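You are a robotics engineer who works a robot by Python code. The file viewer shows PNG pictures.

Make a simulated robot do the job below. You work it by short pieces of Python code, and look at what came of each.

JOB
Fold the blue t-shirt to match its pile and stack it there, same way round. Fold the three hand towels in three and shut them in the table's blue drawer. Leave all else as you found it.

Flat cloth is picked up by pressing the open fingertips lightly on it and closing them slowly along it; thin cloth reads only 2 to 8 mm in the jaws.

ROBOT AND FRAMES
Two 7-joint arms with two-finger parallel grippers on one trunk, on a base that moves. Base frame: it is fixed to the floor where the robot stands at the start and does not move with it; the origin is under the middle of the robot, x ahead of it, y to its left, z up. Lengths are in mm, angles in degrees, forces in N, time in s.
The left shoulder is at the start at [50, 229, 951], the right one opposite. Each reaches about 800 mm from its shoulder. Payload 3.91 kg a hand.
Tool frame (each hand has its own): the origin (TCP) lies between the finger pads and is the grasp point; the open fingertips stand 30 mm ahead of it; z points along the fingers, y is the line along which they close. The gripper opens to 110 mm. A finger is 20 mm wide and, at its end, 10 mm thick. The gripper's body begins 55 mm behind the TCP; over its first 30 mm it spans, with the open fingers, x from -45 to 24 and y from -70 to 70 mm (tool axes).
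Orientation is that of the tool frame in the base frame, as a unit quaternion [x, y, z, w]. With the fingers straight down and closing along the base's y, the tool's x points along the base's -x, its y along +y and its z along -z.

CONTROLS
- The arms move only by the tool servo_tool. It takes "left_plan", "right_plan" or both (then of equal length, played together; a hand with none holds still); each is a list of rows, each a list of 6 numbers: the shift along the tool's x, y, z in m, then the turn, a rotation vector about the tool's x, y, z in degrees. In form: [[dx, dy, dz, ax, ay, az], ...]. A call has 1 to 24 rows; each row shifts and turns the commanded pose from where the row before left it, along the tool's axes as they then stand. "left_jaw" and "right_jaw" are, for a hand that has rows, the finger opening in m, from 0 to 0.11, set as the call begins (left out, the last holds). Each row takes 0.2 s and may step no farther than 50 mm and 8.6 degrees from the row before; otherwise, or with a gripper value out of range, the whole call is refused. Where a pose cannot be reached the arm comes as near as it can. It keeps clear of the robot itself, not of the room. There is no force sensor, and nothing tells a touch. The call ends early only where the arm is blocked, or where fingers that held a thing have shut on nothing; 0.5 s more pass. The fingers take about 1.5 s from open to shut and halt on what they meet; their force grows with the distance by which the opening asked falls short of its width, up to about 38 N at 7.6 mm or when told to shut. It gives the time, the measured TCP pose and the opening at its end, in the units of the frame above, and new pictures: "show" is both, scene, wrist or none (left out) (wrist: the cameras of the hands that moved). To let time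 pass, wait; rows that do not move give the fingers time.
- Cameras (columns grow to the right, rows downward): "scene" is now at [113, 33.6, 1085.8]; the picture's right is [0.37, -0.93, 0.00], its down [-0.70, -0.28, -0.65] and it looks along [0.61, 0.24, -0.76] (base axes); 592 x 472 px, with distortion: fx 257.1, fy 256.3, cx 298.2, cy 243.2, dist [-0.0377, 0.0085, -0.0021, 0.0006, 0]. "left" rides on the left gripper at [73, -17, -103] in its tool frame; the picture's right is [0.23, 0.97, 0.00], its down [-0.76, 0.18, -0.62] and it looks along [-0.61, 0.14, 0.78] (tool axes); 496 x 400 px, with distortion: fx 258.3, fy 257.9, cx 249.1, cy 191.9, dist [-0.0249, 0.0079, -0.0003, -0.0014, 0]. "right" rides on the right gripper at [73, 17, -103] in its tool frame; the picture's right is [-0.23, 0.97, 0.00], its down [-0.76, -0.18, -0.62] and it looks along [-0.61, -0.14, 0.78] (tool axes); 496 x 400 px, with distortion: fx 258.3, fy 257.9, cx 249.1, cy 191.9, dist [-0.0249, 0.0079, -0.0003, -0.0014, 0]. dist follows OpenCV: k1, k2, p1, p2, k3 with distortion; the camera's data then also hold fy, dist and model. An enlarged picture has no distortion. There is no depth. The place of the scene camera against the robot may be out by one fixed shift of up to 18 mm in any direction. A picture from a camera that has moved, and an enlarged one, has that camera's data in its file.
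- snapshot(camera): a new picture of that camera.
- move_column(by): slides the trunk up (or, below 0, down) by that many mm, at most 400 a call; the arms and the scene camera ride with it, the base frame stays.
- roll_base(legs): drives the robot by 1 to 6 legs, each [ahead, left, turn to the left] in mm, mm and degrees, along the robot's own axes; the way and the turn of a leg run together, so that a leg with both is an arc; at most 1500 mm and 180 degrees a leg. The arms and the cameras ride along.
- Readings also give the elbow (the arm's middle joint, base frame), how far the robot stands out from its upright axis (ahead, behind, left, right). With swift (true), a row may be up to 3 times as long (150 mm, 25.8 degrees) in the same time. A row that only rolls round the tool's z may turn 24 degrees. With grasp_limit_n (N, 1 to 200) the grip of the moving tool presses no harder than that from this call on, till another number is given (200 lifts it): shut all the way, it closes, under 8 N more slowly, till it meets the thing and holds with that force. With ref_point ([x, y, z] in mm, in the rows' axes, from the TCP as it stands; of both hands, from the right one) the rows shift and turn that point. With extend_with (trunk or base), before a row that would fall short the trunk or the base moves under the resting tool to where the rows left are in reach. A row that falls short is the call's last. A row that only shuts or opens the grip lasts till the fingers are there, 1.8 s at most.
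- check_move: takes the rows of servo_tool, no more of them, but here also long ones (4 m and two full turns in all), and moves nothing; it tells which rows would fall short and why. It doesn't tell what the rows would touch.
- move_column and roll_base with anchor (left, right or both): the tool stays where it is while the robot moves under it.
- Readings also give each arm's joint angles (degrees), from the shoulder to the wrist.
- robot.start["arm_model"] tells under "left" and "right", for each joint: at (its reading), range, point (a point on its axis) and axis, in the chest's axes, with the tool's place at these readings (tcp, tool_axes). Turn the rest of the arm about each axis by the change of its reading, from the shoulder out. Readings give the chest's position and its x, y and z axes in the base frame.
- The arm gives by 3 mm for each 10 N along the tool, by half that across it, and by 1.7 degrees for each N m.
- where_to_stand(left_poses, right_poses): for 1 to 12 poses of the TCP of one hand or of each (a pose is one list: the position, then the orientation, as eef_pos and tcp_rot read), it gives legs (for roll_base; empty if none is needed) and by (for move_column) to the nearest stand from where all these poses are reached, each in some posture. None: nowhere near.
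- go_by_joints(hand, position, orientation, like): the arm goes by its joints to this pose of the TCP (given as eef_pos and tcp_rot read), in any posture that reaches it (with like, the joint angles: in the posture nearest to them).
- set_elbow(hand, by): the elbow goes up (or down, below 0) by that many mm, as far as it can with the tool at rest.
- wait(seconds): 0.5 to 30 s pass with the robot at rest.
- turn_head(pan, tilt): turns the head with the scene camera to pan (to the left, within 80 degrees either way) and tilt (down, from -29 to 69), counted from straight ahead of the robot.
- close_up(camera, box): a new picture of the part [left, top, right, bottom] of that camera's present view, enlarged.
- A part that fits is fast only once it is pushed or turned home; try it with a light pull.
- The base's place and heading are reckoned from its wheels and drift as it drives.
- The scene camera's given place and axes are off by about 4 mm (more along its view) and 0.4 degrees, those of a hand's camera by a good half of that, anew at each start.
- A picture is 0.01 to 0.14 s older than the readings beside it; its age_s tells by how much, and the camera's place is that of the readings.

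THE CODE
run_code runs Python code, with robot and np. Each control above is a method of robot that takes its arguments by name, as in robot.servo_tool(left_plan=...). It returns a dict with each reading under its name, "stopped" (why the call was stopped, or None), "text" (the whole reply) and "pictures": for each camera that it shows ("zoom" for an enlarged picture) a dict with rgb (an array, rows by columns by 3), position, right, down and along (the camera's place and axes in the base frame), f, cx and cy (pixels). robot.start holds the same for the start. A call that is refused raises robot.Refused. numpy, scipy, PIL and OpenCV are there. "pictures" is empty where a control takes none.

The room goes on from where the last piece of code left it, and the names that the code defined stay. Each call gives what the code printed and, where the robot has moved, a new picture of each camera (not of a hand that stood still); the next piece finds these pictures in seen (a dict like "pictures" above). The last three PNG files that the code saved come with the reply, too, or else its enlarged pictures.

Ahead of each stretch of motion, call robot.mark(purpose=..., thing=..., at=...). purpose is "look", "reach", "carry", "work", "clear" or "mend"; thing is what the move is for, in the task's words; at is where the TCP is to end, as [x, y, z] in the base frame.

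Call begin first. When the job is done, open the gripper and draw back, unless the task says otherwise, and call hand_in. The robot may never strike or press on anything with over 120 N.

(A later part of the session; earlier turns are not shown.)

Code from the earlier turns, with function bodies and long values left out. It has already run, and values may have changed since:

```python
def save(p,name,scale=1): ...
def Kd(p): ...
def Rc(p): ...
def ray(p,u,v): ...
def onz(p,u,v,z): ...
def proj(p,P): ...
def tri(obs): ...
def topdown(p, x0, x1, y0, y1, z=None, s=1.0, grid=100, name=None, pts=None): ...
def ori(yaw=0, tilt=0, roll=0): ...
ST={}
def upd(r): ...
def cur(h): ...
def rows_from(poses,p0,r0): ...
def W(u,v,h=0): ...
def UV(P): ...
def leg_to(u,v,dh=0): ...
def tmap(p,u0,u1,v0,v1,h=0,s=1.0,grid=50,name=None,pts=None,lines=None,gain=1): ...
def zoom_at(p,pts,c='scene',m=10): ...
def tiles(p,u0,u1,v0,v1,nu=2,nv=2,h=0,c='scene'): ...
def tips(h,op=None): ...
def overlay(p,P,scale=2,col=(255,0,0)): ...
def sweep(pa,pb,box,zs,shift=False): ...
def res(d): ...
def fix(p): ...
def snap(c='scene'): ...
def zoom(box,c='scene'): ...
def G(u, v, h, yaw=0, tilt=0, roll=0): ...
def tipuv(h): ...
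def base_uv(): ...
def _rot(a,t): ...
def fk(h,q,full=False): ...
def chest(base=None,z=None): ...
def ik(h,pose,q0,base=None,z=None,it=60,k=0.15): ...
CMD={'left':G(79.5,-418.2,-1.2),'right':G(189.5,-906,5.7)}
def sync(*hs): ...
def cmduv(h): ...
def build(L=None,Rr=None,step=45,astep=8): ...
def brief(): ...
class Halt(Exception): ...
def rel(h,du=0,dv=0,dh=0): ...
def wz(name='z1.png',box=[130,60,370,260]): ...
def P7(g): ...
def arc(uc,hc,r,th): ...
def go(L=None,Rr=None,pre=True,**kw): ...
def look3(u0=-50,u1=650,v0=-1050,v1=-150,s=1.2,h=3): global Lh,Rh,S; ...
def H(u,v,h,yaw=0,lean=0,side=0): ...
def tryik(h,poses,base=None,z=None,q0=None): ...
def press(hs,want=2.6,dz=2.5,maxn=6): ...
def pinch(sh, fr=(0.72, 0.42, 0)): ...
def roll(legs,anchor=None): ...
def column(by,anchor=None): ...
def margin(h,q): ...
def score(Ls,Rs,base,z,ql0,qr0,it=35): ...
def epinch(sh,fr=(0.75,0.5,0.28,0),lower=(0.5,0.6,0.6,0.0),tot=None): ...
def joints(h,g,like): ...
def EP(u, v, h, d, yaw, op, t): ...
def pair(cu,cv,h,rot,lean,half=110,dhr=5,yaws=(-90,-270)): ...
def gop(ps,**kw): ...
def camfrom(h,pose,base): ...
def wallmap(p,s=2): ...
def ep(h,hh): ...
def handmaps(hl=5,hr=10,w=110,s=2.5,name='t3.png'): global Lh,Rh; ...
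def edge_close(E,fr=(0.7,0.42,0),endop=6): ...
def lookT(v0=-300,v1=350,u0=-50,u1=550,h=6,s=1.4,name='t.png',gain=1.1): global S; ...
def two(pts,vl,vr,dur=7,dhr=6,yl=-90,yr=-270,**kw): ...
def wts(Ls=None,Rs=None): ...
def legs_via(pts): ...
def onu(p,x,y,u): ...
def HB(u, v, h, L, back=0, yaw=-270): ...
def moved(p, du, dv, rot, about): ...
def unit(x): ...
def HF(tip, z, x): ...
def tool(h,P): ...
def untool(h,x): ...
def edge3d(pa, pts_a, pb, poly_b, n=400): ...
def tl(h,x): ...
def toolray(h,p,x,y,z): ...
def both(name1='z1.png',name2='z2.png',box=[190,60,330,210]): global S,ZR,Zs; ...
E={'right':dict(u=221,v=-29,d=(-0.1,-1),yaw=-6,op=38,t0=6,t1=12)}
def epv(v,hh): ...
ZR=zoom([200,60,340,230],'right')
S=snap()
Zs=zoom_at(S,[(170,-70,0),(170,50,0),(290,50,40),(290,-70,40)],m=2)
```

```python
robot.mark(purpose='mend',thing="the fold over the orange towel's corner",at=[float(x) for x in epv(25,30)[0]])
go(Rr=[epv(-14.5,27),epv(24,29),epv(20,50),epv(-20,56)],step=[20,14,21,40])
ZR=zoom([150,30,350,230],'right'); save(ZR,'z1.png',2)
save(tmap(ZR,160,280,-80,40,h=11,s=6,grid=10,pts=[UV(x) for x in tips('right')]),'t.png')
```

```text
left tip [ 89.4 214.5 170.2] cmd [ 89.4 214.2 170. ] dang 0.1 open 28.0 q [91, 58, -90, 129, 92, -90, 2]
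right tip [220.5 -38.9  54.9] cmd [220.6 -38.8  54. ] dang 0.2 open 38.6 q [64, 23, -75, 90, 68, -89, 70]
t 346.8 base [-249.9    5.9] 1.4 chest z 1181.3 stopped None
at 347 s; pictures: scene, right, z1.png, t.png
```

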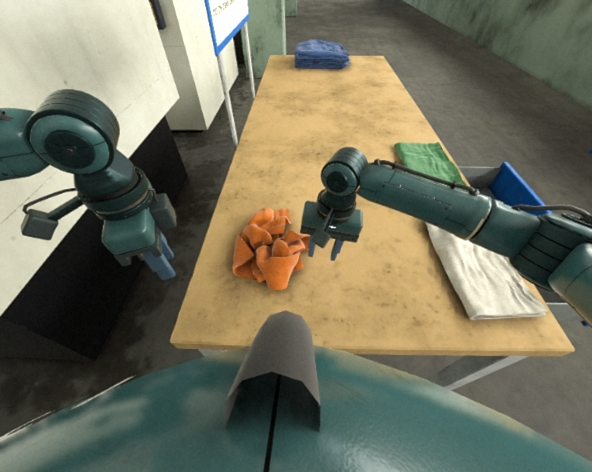

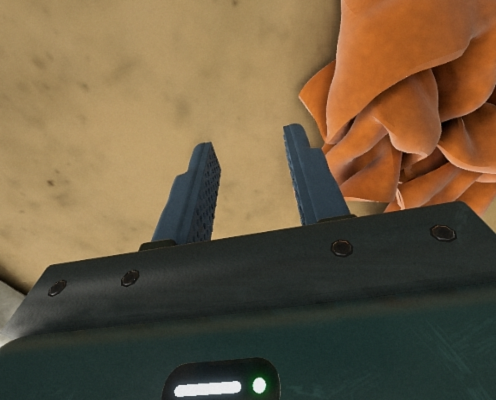

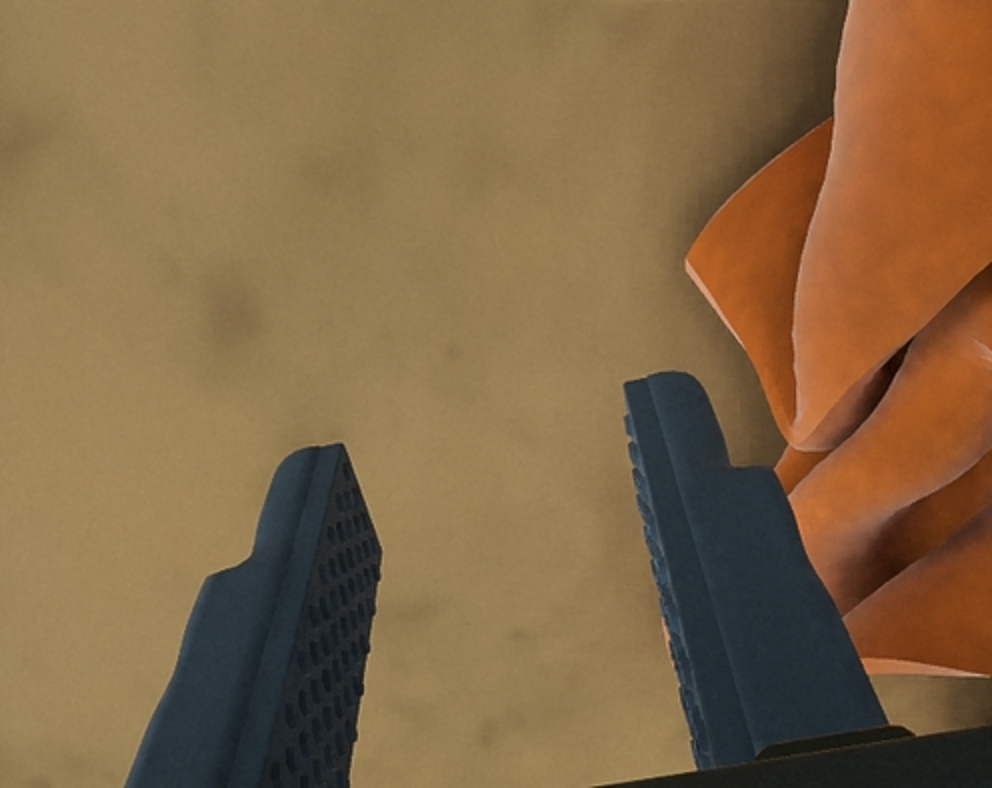

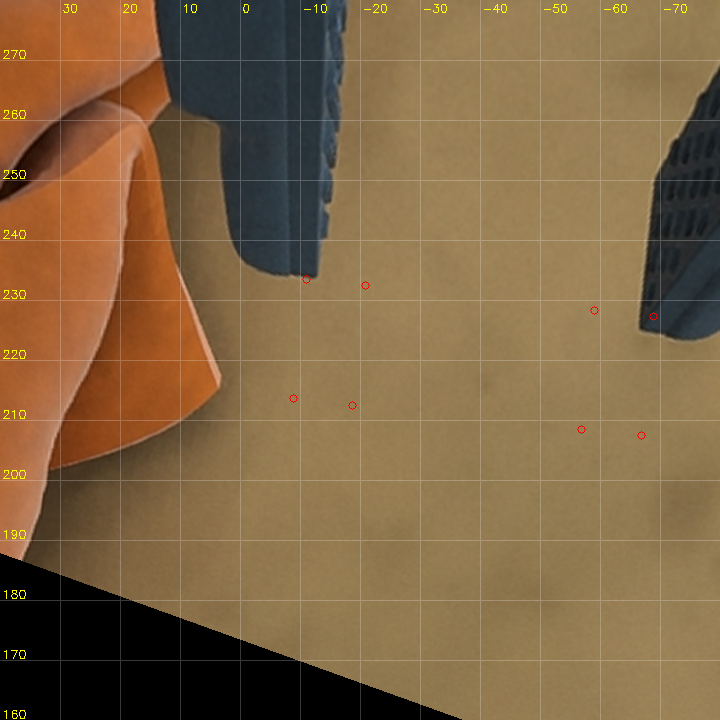

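```python
S=snap(); Zs=zoom_at(S,[(130,-20,0),(130,200,0),(430,200,60),(430,-20,60)],m=2); save(Zs,'z2.png',2)
ZR=zoom([280,0,496,220],'right'); save(ZR,'z1.png',2)
ZL=zoom([150,90,350,260],'left'); save(ZL,'z3.png',2)
```

```text
at 347 s; pictures: z2.png, z1.png, z3.png
```

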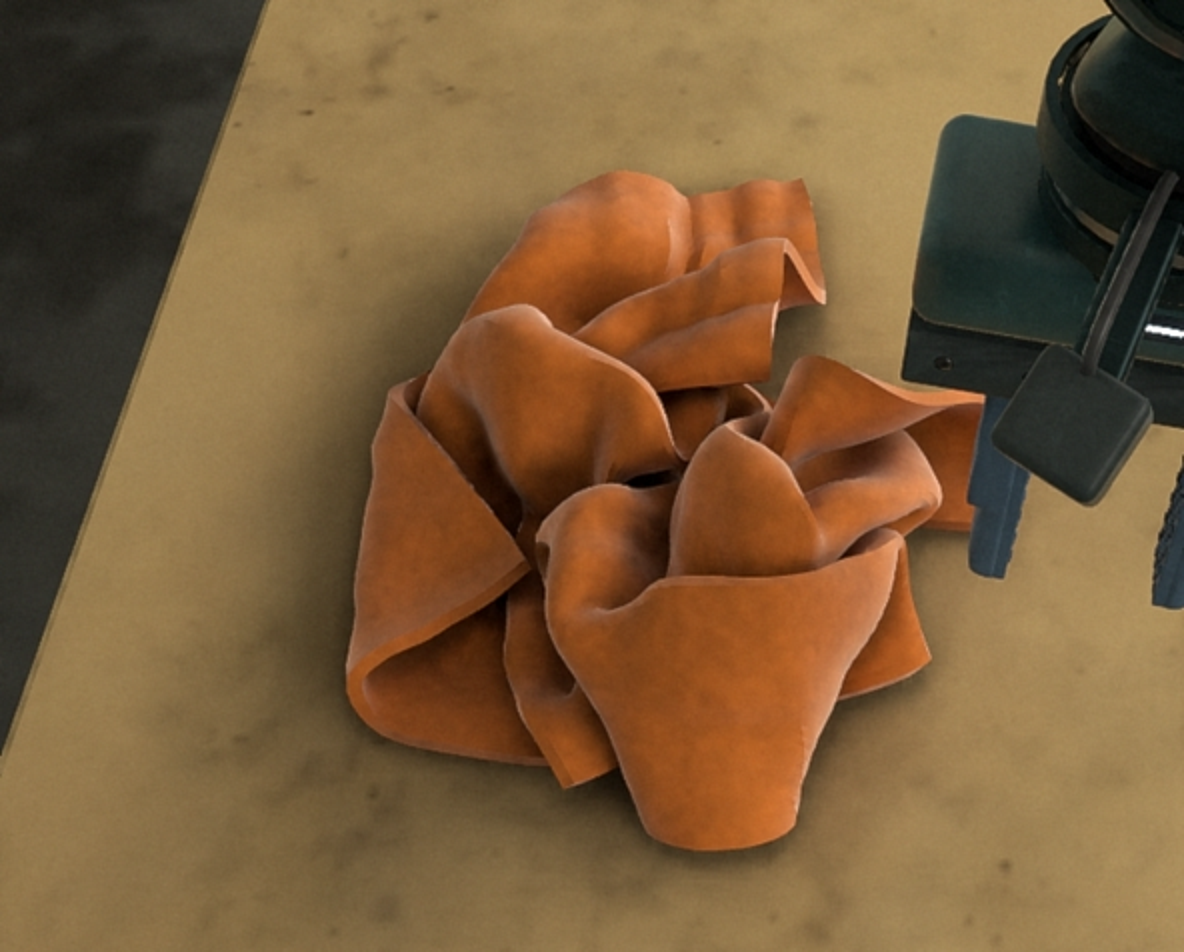

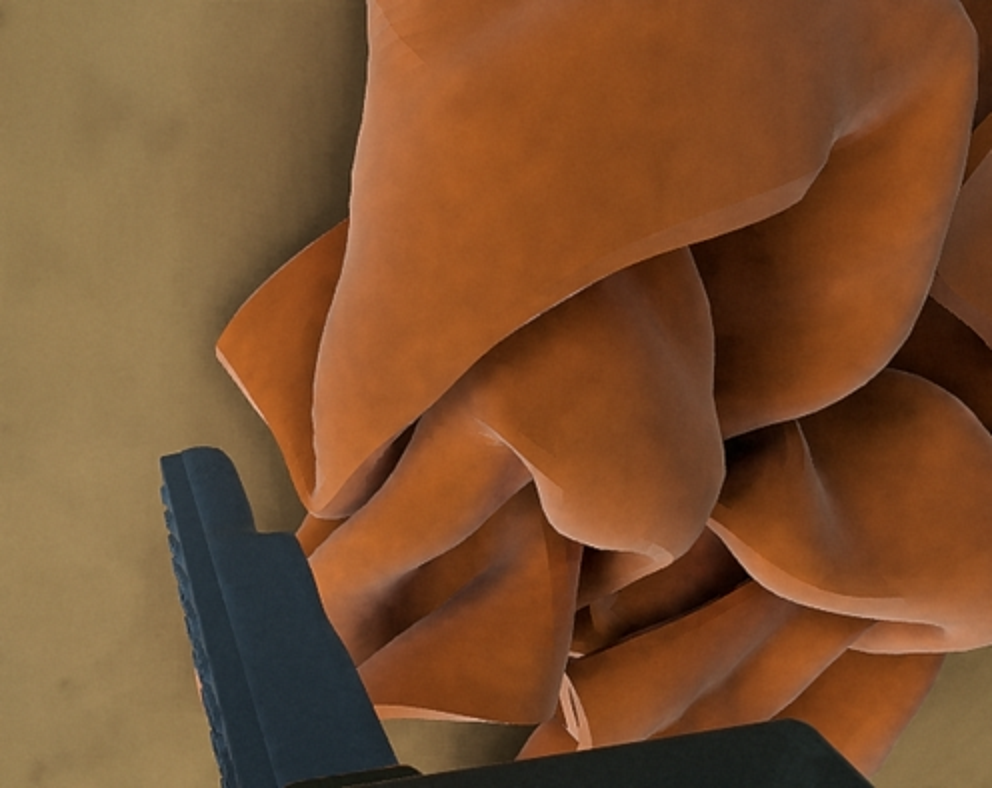

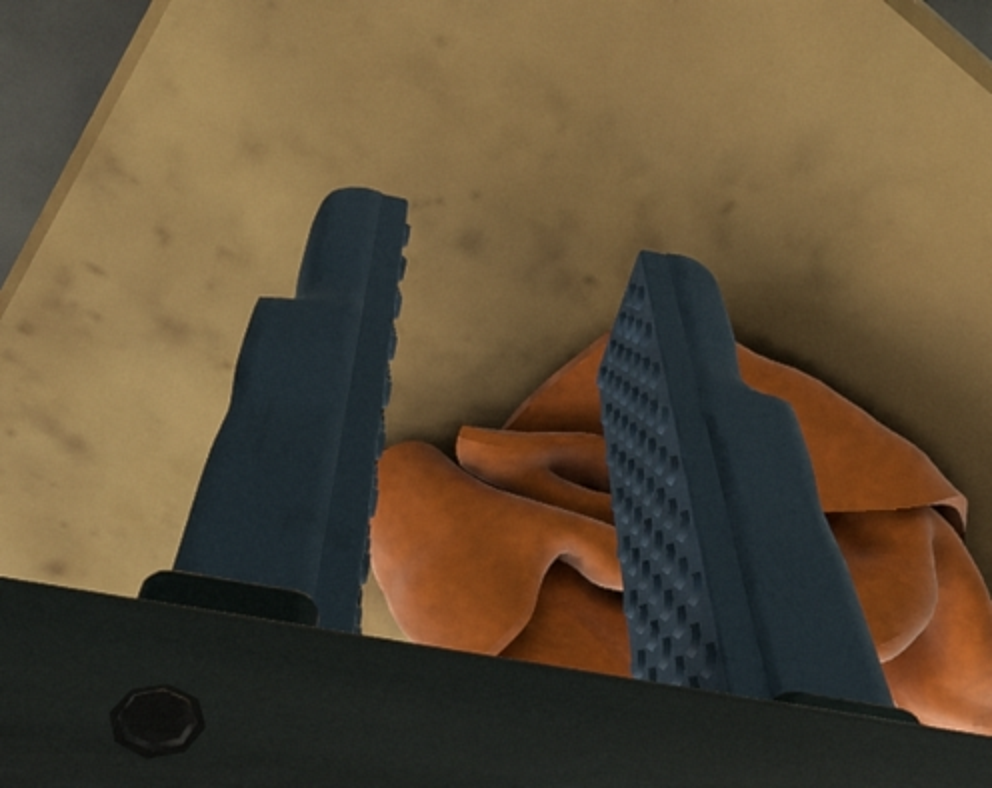

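```python
Zs=zoom_at(S,[(320,10,0),(320,130,0),(440,130,40),(440,10,40)],m=2); save(Zs,'z2.png',2)
save(tmap(Zs,320,450,0,140,h=4,s=6,grid=10),'t.png')
zc=ST['chest position'][2]
for dz in (-100,-140):
    print(dz); tryik('right',[H(380,68,45,90,22),H(380,68,15,90,22),H(315,30,8,90,-4)],z=zc+dz)
```

```text
-100
right [380.  68.  45.] [ 84.  -5. -86.  49.  64. -77. -33.] err 0.0 0.0 elb [ 355.6 -181.5  -29.7]
right [380.  68.  15.] [ 80.  -6. -85.  47.  60. -76. -33.] err 0.0 0.0 elb [ 352.5 -178.5  -49.5]
right [315.  30.   8.] [ 83.  -4. -86.  42.  85. -90. -43.] err 0.0 0.0 elb [ 355.6 -188.7  -38.5]
-140
right [380.  68.  45.] [ 89.  -5. -86.  49.  68. -80. -33.] err 0.0 0.0 elb [ 357.1 -182.6   -4.8]
right [380.  68.  15.] [ 85.  -5. -86.  49.  65. -78. -33.] err 0.0 0.0 elb [ 356.2 -182.1  -23.4]
right [315.  30.   8.] [ 87.  -3. -88.  43.  89. -93. -42.] err 0.0 0.0 elb [ 358.2 -192.3  -12.7]
at 347 s; pictures: z2.png, t.png
```

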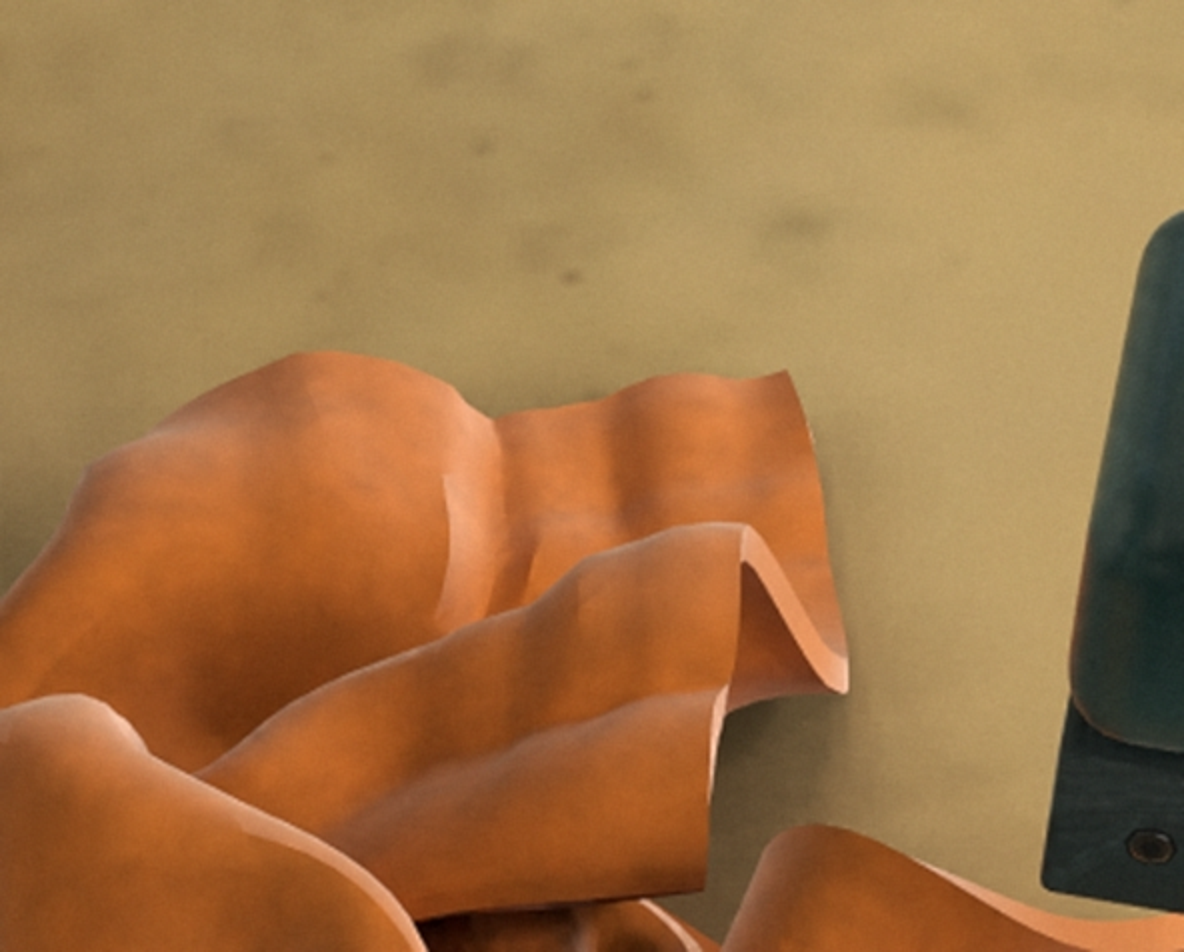

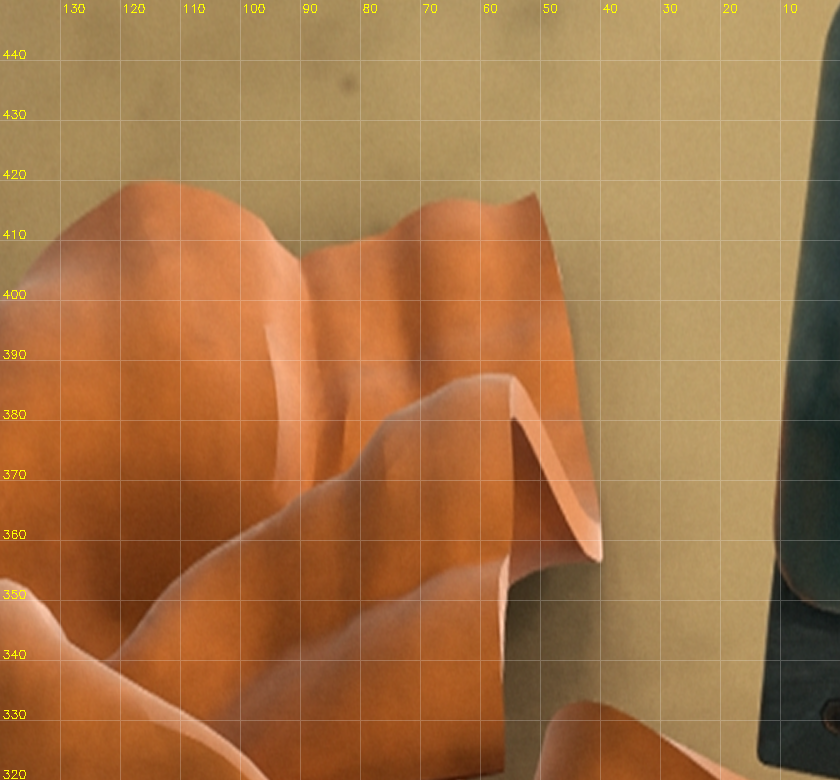

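```python
E={'right':dict(u=384,v=71,d=(1,-0.1),yaw=84,op=42,t0=-22,t1=12)}
robot.mark(purpose='reach',thing="the far corner of the orange hand towel",at=[float(x) for x in ep('right',8)[0]])
r=column(-100,anchor='both'); brief()
mid=H(290,5,105,40,10)
go(Rr=[mid,ep('right',50)],check=True)
```

```text
left tip [ 89.8 214.5 171.1] cmd [ 89.8 214.5 171.1] dang 0.0 open 28.0 q [102, 56, -81, 125, 107, -101, 2]
right tip [220.3 -39.1  55.4] cmd [220.3 -39.1  55.4] dang 0.0 open 38.6 q [74, 23, -70, 94, 77, -98, 74]
t 348.8 base [-249.9    5.9] 1.4 chest z 1081.8 stopped None
12 rows; every row is in reach
at 349 s; pictures: scene
```

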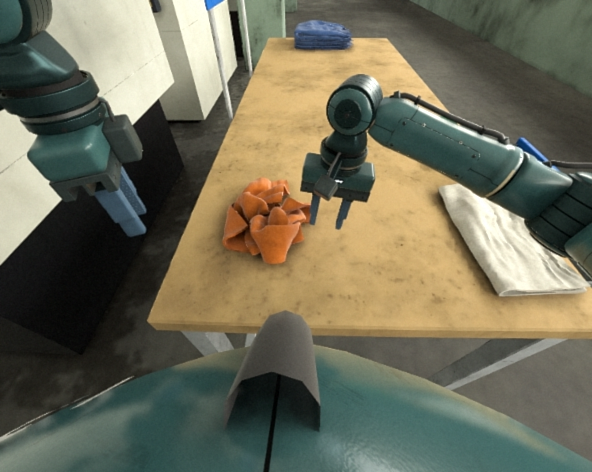

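```python
go(Rr=[mid,ep('right',50)],rj=42)
ZR=zoom([150,30,350,230],'right'); save(ZR,'z1.png',2)
save(tmap(ZR,330,450,0,130,h=11,s=6,grid=10,pts=[UV(x) for x in tips('right')]),'t.png')
```

```text
left tip [ 89.5 214.4 170.2] cmd [ 89.8 214.5 171.1] dang 0.2 open 28.0 q [102, 56, -82, 125, 107, -101, 2]
right tip [403.5  69.4  57.7] cmd [403.4  69.1  57.9] dang 0.3 open 41.7 q [86, -15, -83, 29, 64, -76, -37]
t 351.7 base [-249.9    5.9] 1.4 chest z 1081.9 stopped None
at 352 s; pictures: scene, right, z1.png, t.png
```

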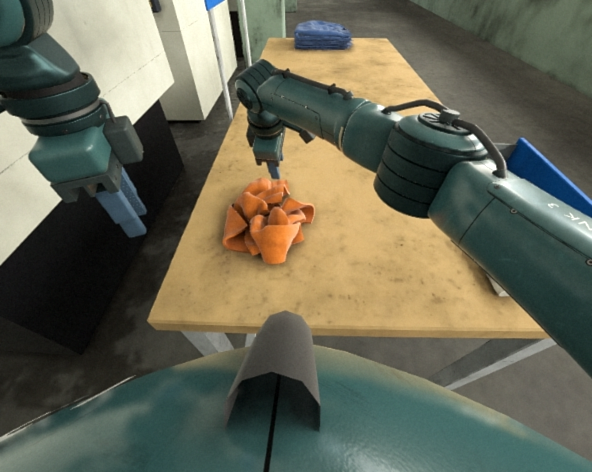

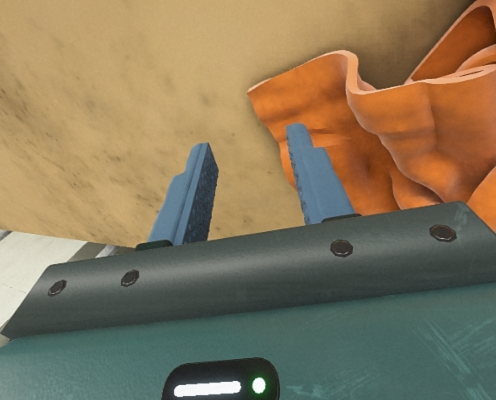

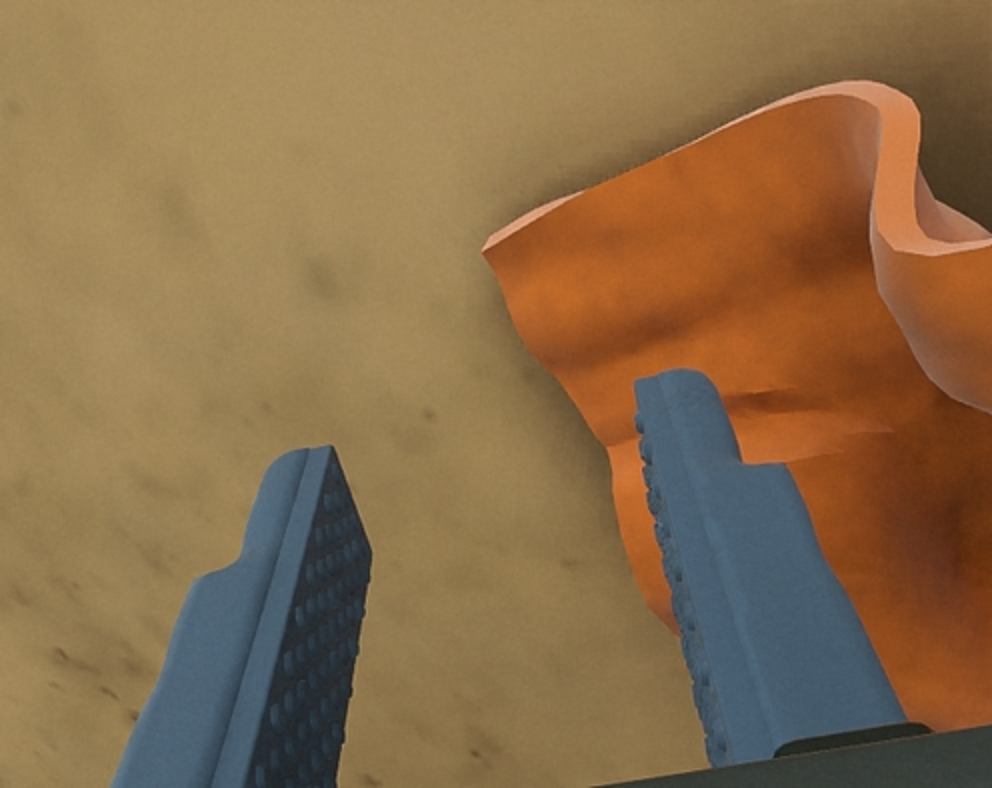

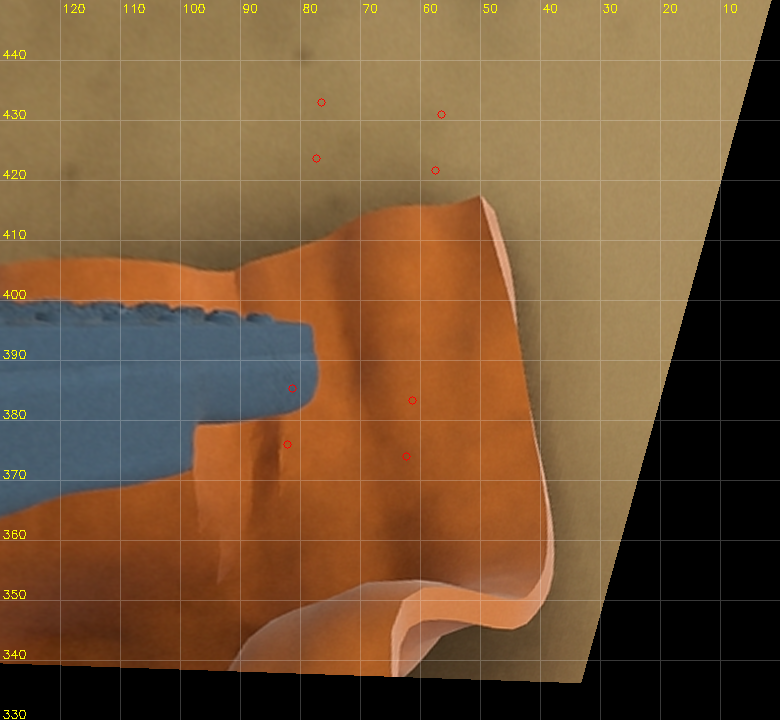

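```python
E['right'].update(u=379,v=68,d=(0.985,0.17),yaw=100)
go(Rr=[ep('right',24),ep('right',11)],step=[28,8],quiet=True)
press(['right'],want=3); brief()
```

```text
{'right': (np.float64(21.5), np.float64(18.9))}
left tip [ 89.3 214.5 170.3] cmd [ 89.8 214.5 171.1] dang 0.2 open 28.0 q [102, 56, -82, 125, 107, -101, 2]
right tip [399.   71.6  21.5] cmd [398.2  71.3  18.9] dang 0.2 open 41.4 q [81, -9, -83, 38, 64, -71, -50]
t 352.8 base [-249.9    5.9] 1.4 chest z 1082.0 stopped None
at 353 s; pictures: scene, right
```

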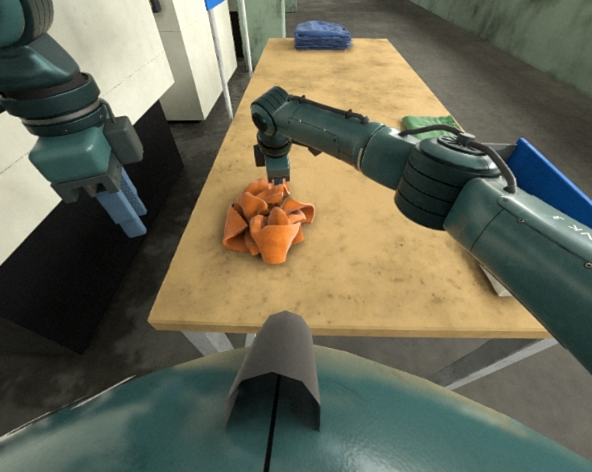

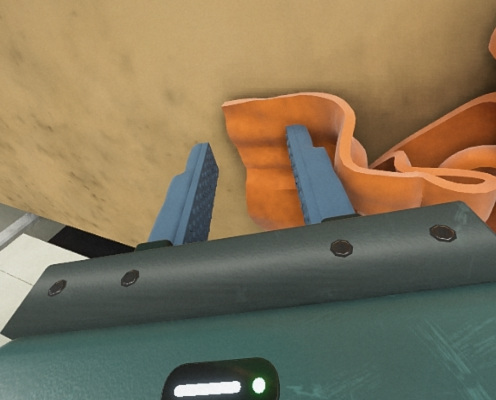

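```python
e=E['right']
path=[EP(379+(298-379)*f,68+(46-68)*f,11-3.2*min(1,f*1.15),e['d'],100,42,-22+26*f) for f in (0.25,0.5,0.75,1)]
robot.mark(purpose='work',thing="the far corner of the orange hand towel",at=[float(x) for x in path[-1][0]])
go(Rr=path,step=22,quiet=True)
E['right'].update(u=298,v=46,t0=4)
press(['right'],want=3); brief()
ZR=zoom([150,30,350,230],'right'); save(ZR,'z1.png',2)
```

```text
{'right': (np.float64(8.4), np.float64(6.3))}
{'right': (np.float64(8.4), np.float64(5.1))}
left tip [ 89.3 214.5 170.3] cmd [ 89.8 214.5 171.1] dang 0.2 open 28.0 q [102, 56, -81, 125, 107, -101, 2]
right tip [320.3  50.4   8.4] cmd [318.6  49.6   5.1] dang 0.6 open 41.6 q [82, -13, -80, 28, 78, -91, -59]
t 354.4 base [-249.9    5.9] 1.4 chest z 1080.8 stopped None
at 354 s; pictures: scene, right, z1.png
```

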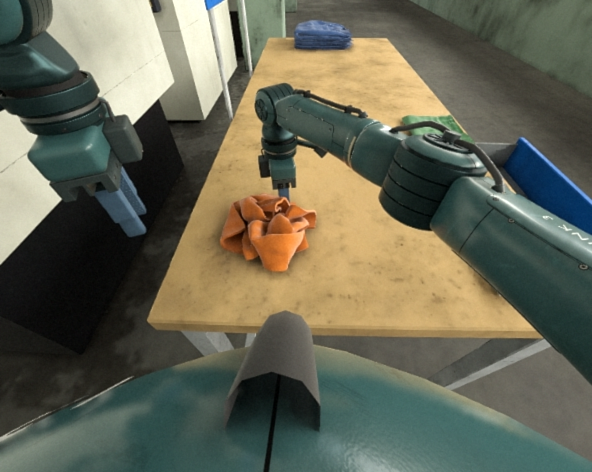

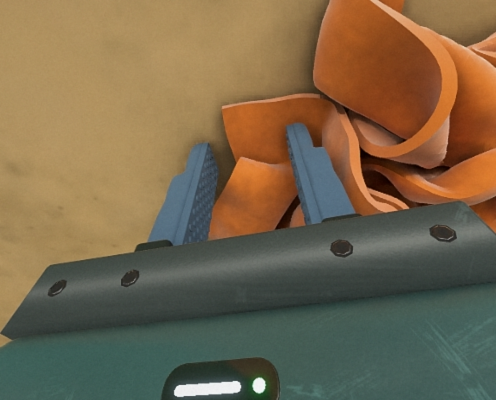

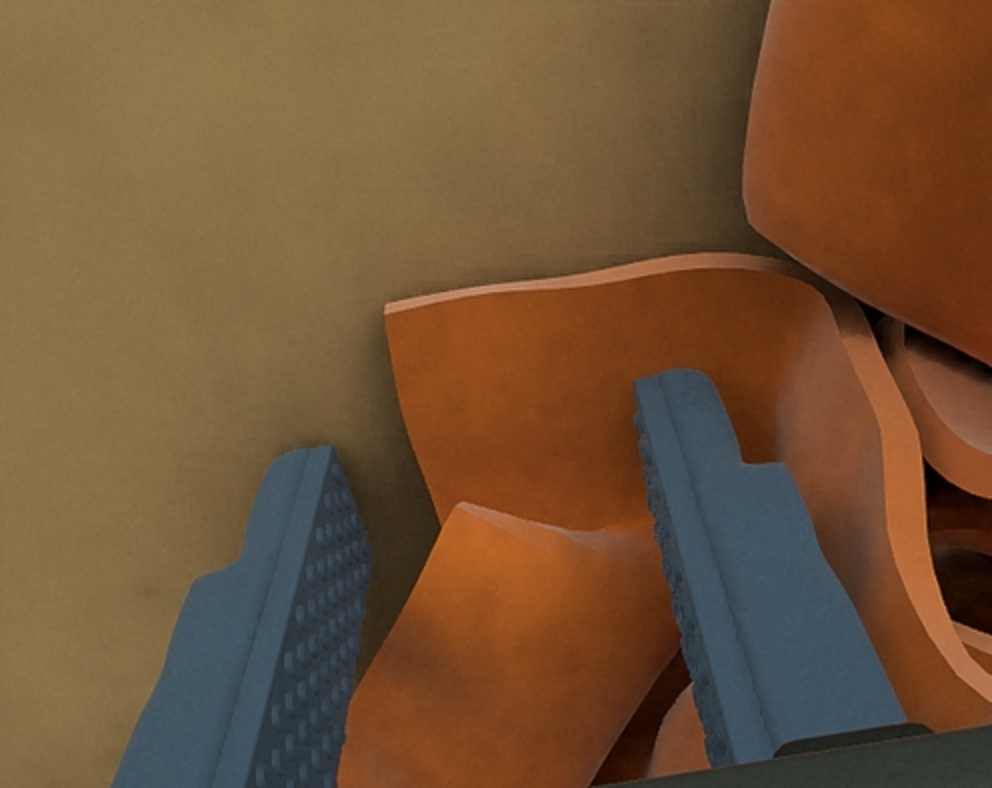

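```python
go(Rr=[rel('right',10,-36,0)],step=18,quiet=True)
E['right'].update(u=308,v=10)
press(['right'],want=3); brief()
ZR=zoom([150,30,350,230],'right'); save(ZR,'z1.png',2)
```

```text
{'right': (np.float64(8.3), np.float64(5.1))}
left tip [ 89.1 214.8 170.2] cmd [ 89.8 214.5 171.1] dang 0.1 open 28.0 q [102, 56, -81, 125, 107, -101, 2]
right tip [328.3  18.    8.3] cmd [328.6  13.6   5.1] dang 1.0 open 41.7 q [81, -6, -79, 35, 77, -92, -59]
t 355.4 base [-249.9    5.9] 1.4 chest z 1080.8 stopped None
at 356 s; pictures: scene, right, z1.png
```

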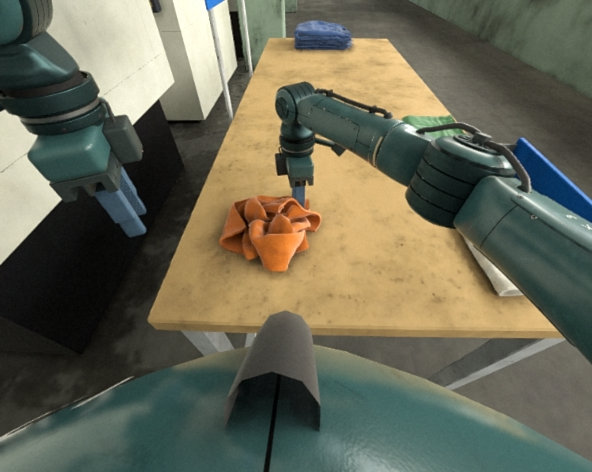

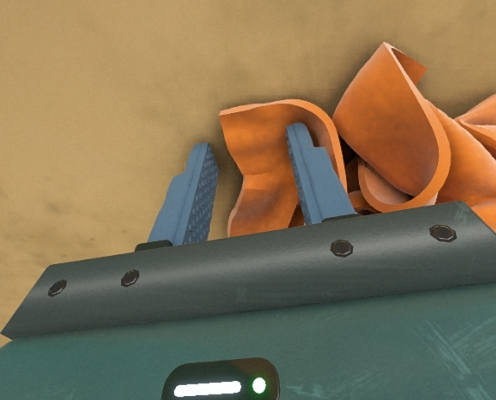

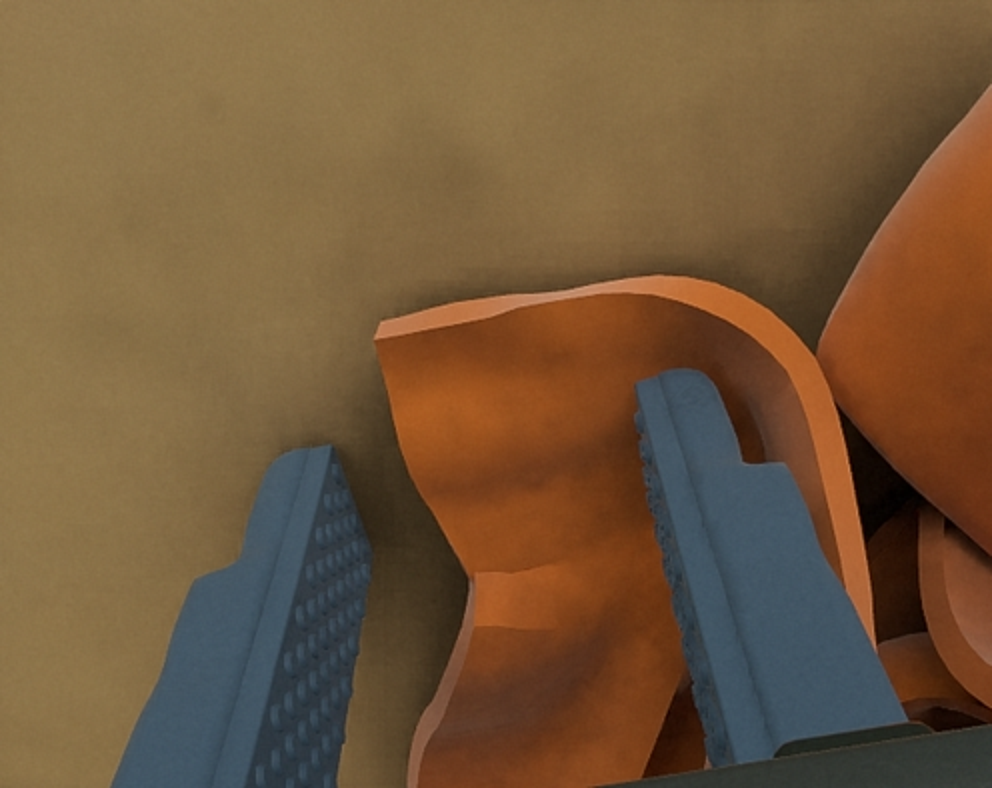

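```python
edge_close(E)
robot.mark(purpose='carry',thing="the orange hand towel",at=[float(x) for x in H(190,-40,530,90,55)[0]])
lift=[H(300,5,70,98,5),H(270,-10,250,94,25),H(190,-40,530,90,55)]
go(Rr=lift,check=True); tryik('right',lift)
ZR=zoom([150,30,350,230],'right'); save(ZR,'z1.png',2)
```

```text
left tip [ 89.3 214.5 170.3] cmd [ 89.8 214.5 171.1] dang 0.2 open 28.0 q [102, 56, -81, 125, 107, -101, 2]
right tip [313.   10.6   8.3] cmd [310.9  10.5   5.9] dang 0.5 open 4.3 q [82, -13, -78, 19, 79, -98, -67]
t 358.1 base [-249.9    5.9] 1.4 chest z 1080.8 stopped None
15 rows; every row is in reach
right [300.   5.  70.] [ 91.  10. -91.  69.  87. -88. -38.] err 0.0 0.0 elb [ 359.  -260.7    6.4]
right [270. -10. 250.] [117.  18. -93.  90.  91. -88. -21.] err 0.0 0.0 elb [ 319.8 -305.4  133.9]
right [190. -40. 530.] [146.  21. -83.  89.  90. -98. -21.] err 0.0 0.0 elb [ 215.  -320.9  246.7]
at 358 s; pictures: scene, right, z1.png
```

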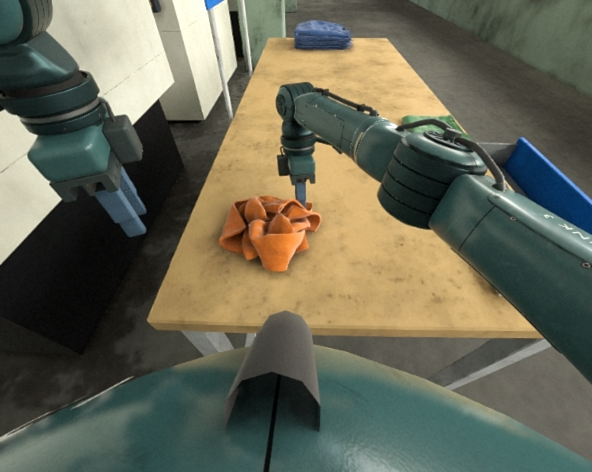

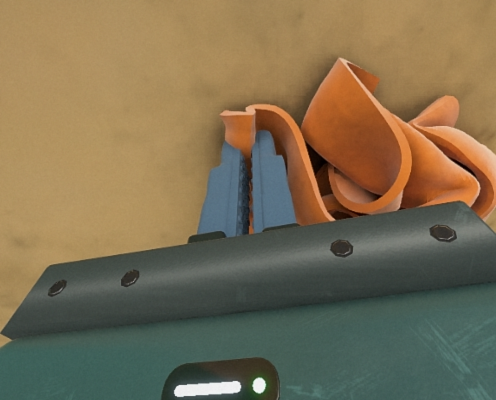

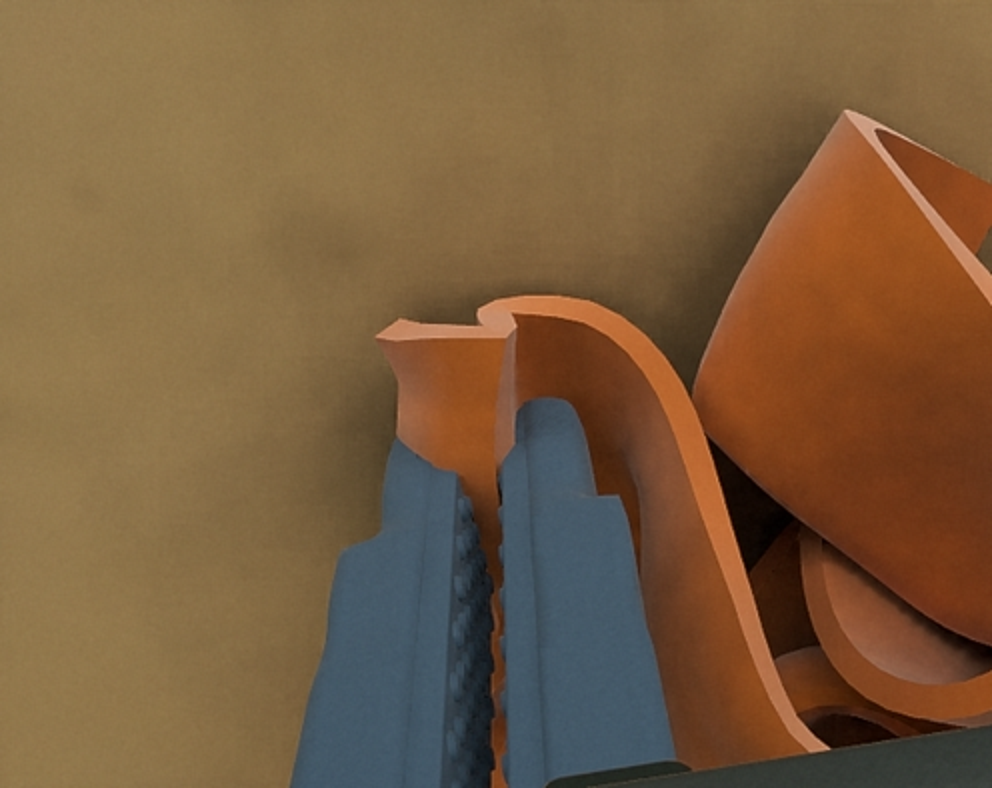

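```python
go(Rr=lift,step=[30,45,45])
S=snap(); save(S,'s.png',2)
```

```text
left tip [ 89.7 214.5 170. ] cmd [ 89.8 214.5 171.1] dang 0.2 open 28.0 q [102, 56, -81, 125, 107, -101, 2]
right tip [189.7 -39.2 529.9] cmd [190. -40. 530.] dang 0.3 open 4.2 q [142, 19, -78, 88, 86, -102, -21]
t 361.8 base [-249.9    5.9] 1.4 chest z 1080.8 stopped None
at 362 s; pictures: scene, right, s.png
```

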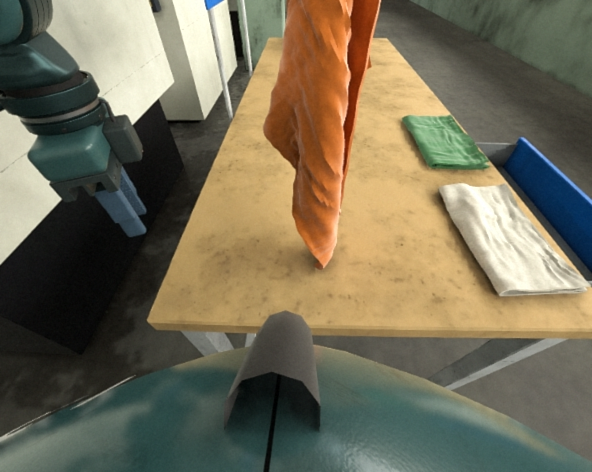

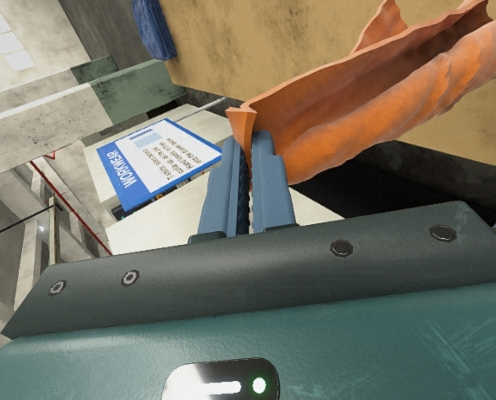

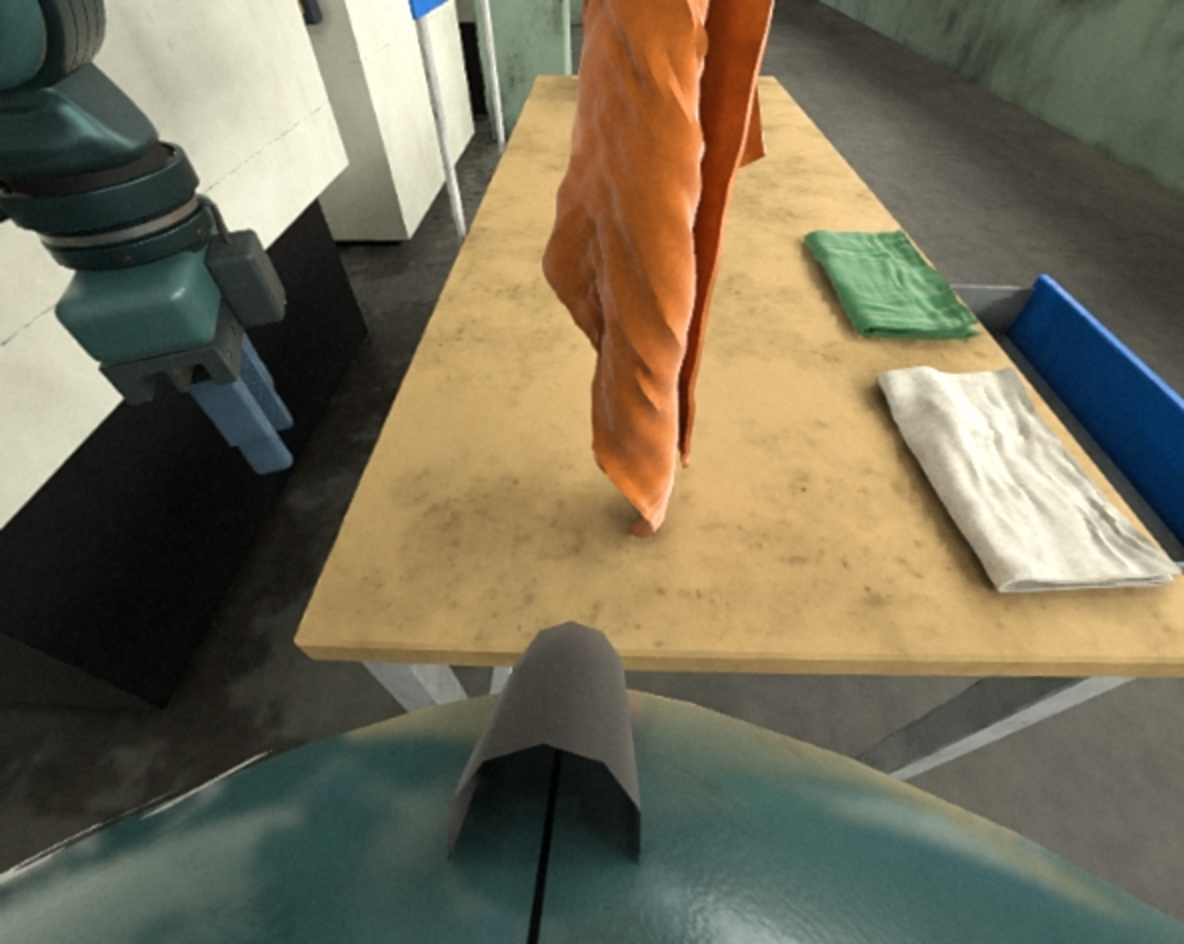

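```python
r=upd(robot.turn_head(pan=0,tilt=25))
S=snap(); Zs=zoom([230,20,450,330]); save(Zs,'z2.png',2)
Rh=snap('right'); ZR=zoom([300,0,496,130],'right'); save(ZR,'z1.png',2); save(Rh,'z3.png',2)
```

```text
at 369 s; pictures: scene, z2.png, z1.png, z3.png
```

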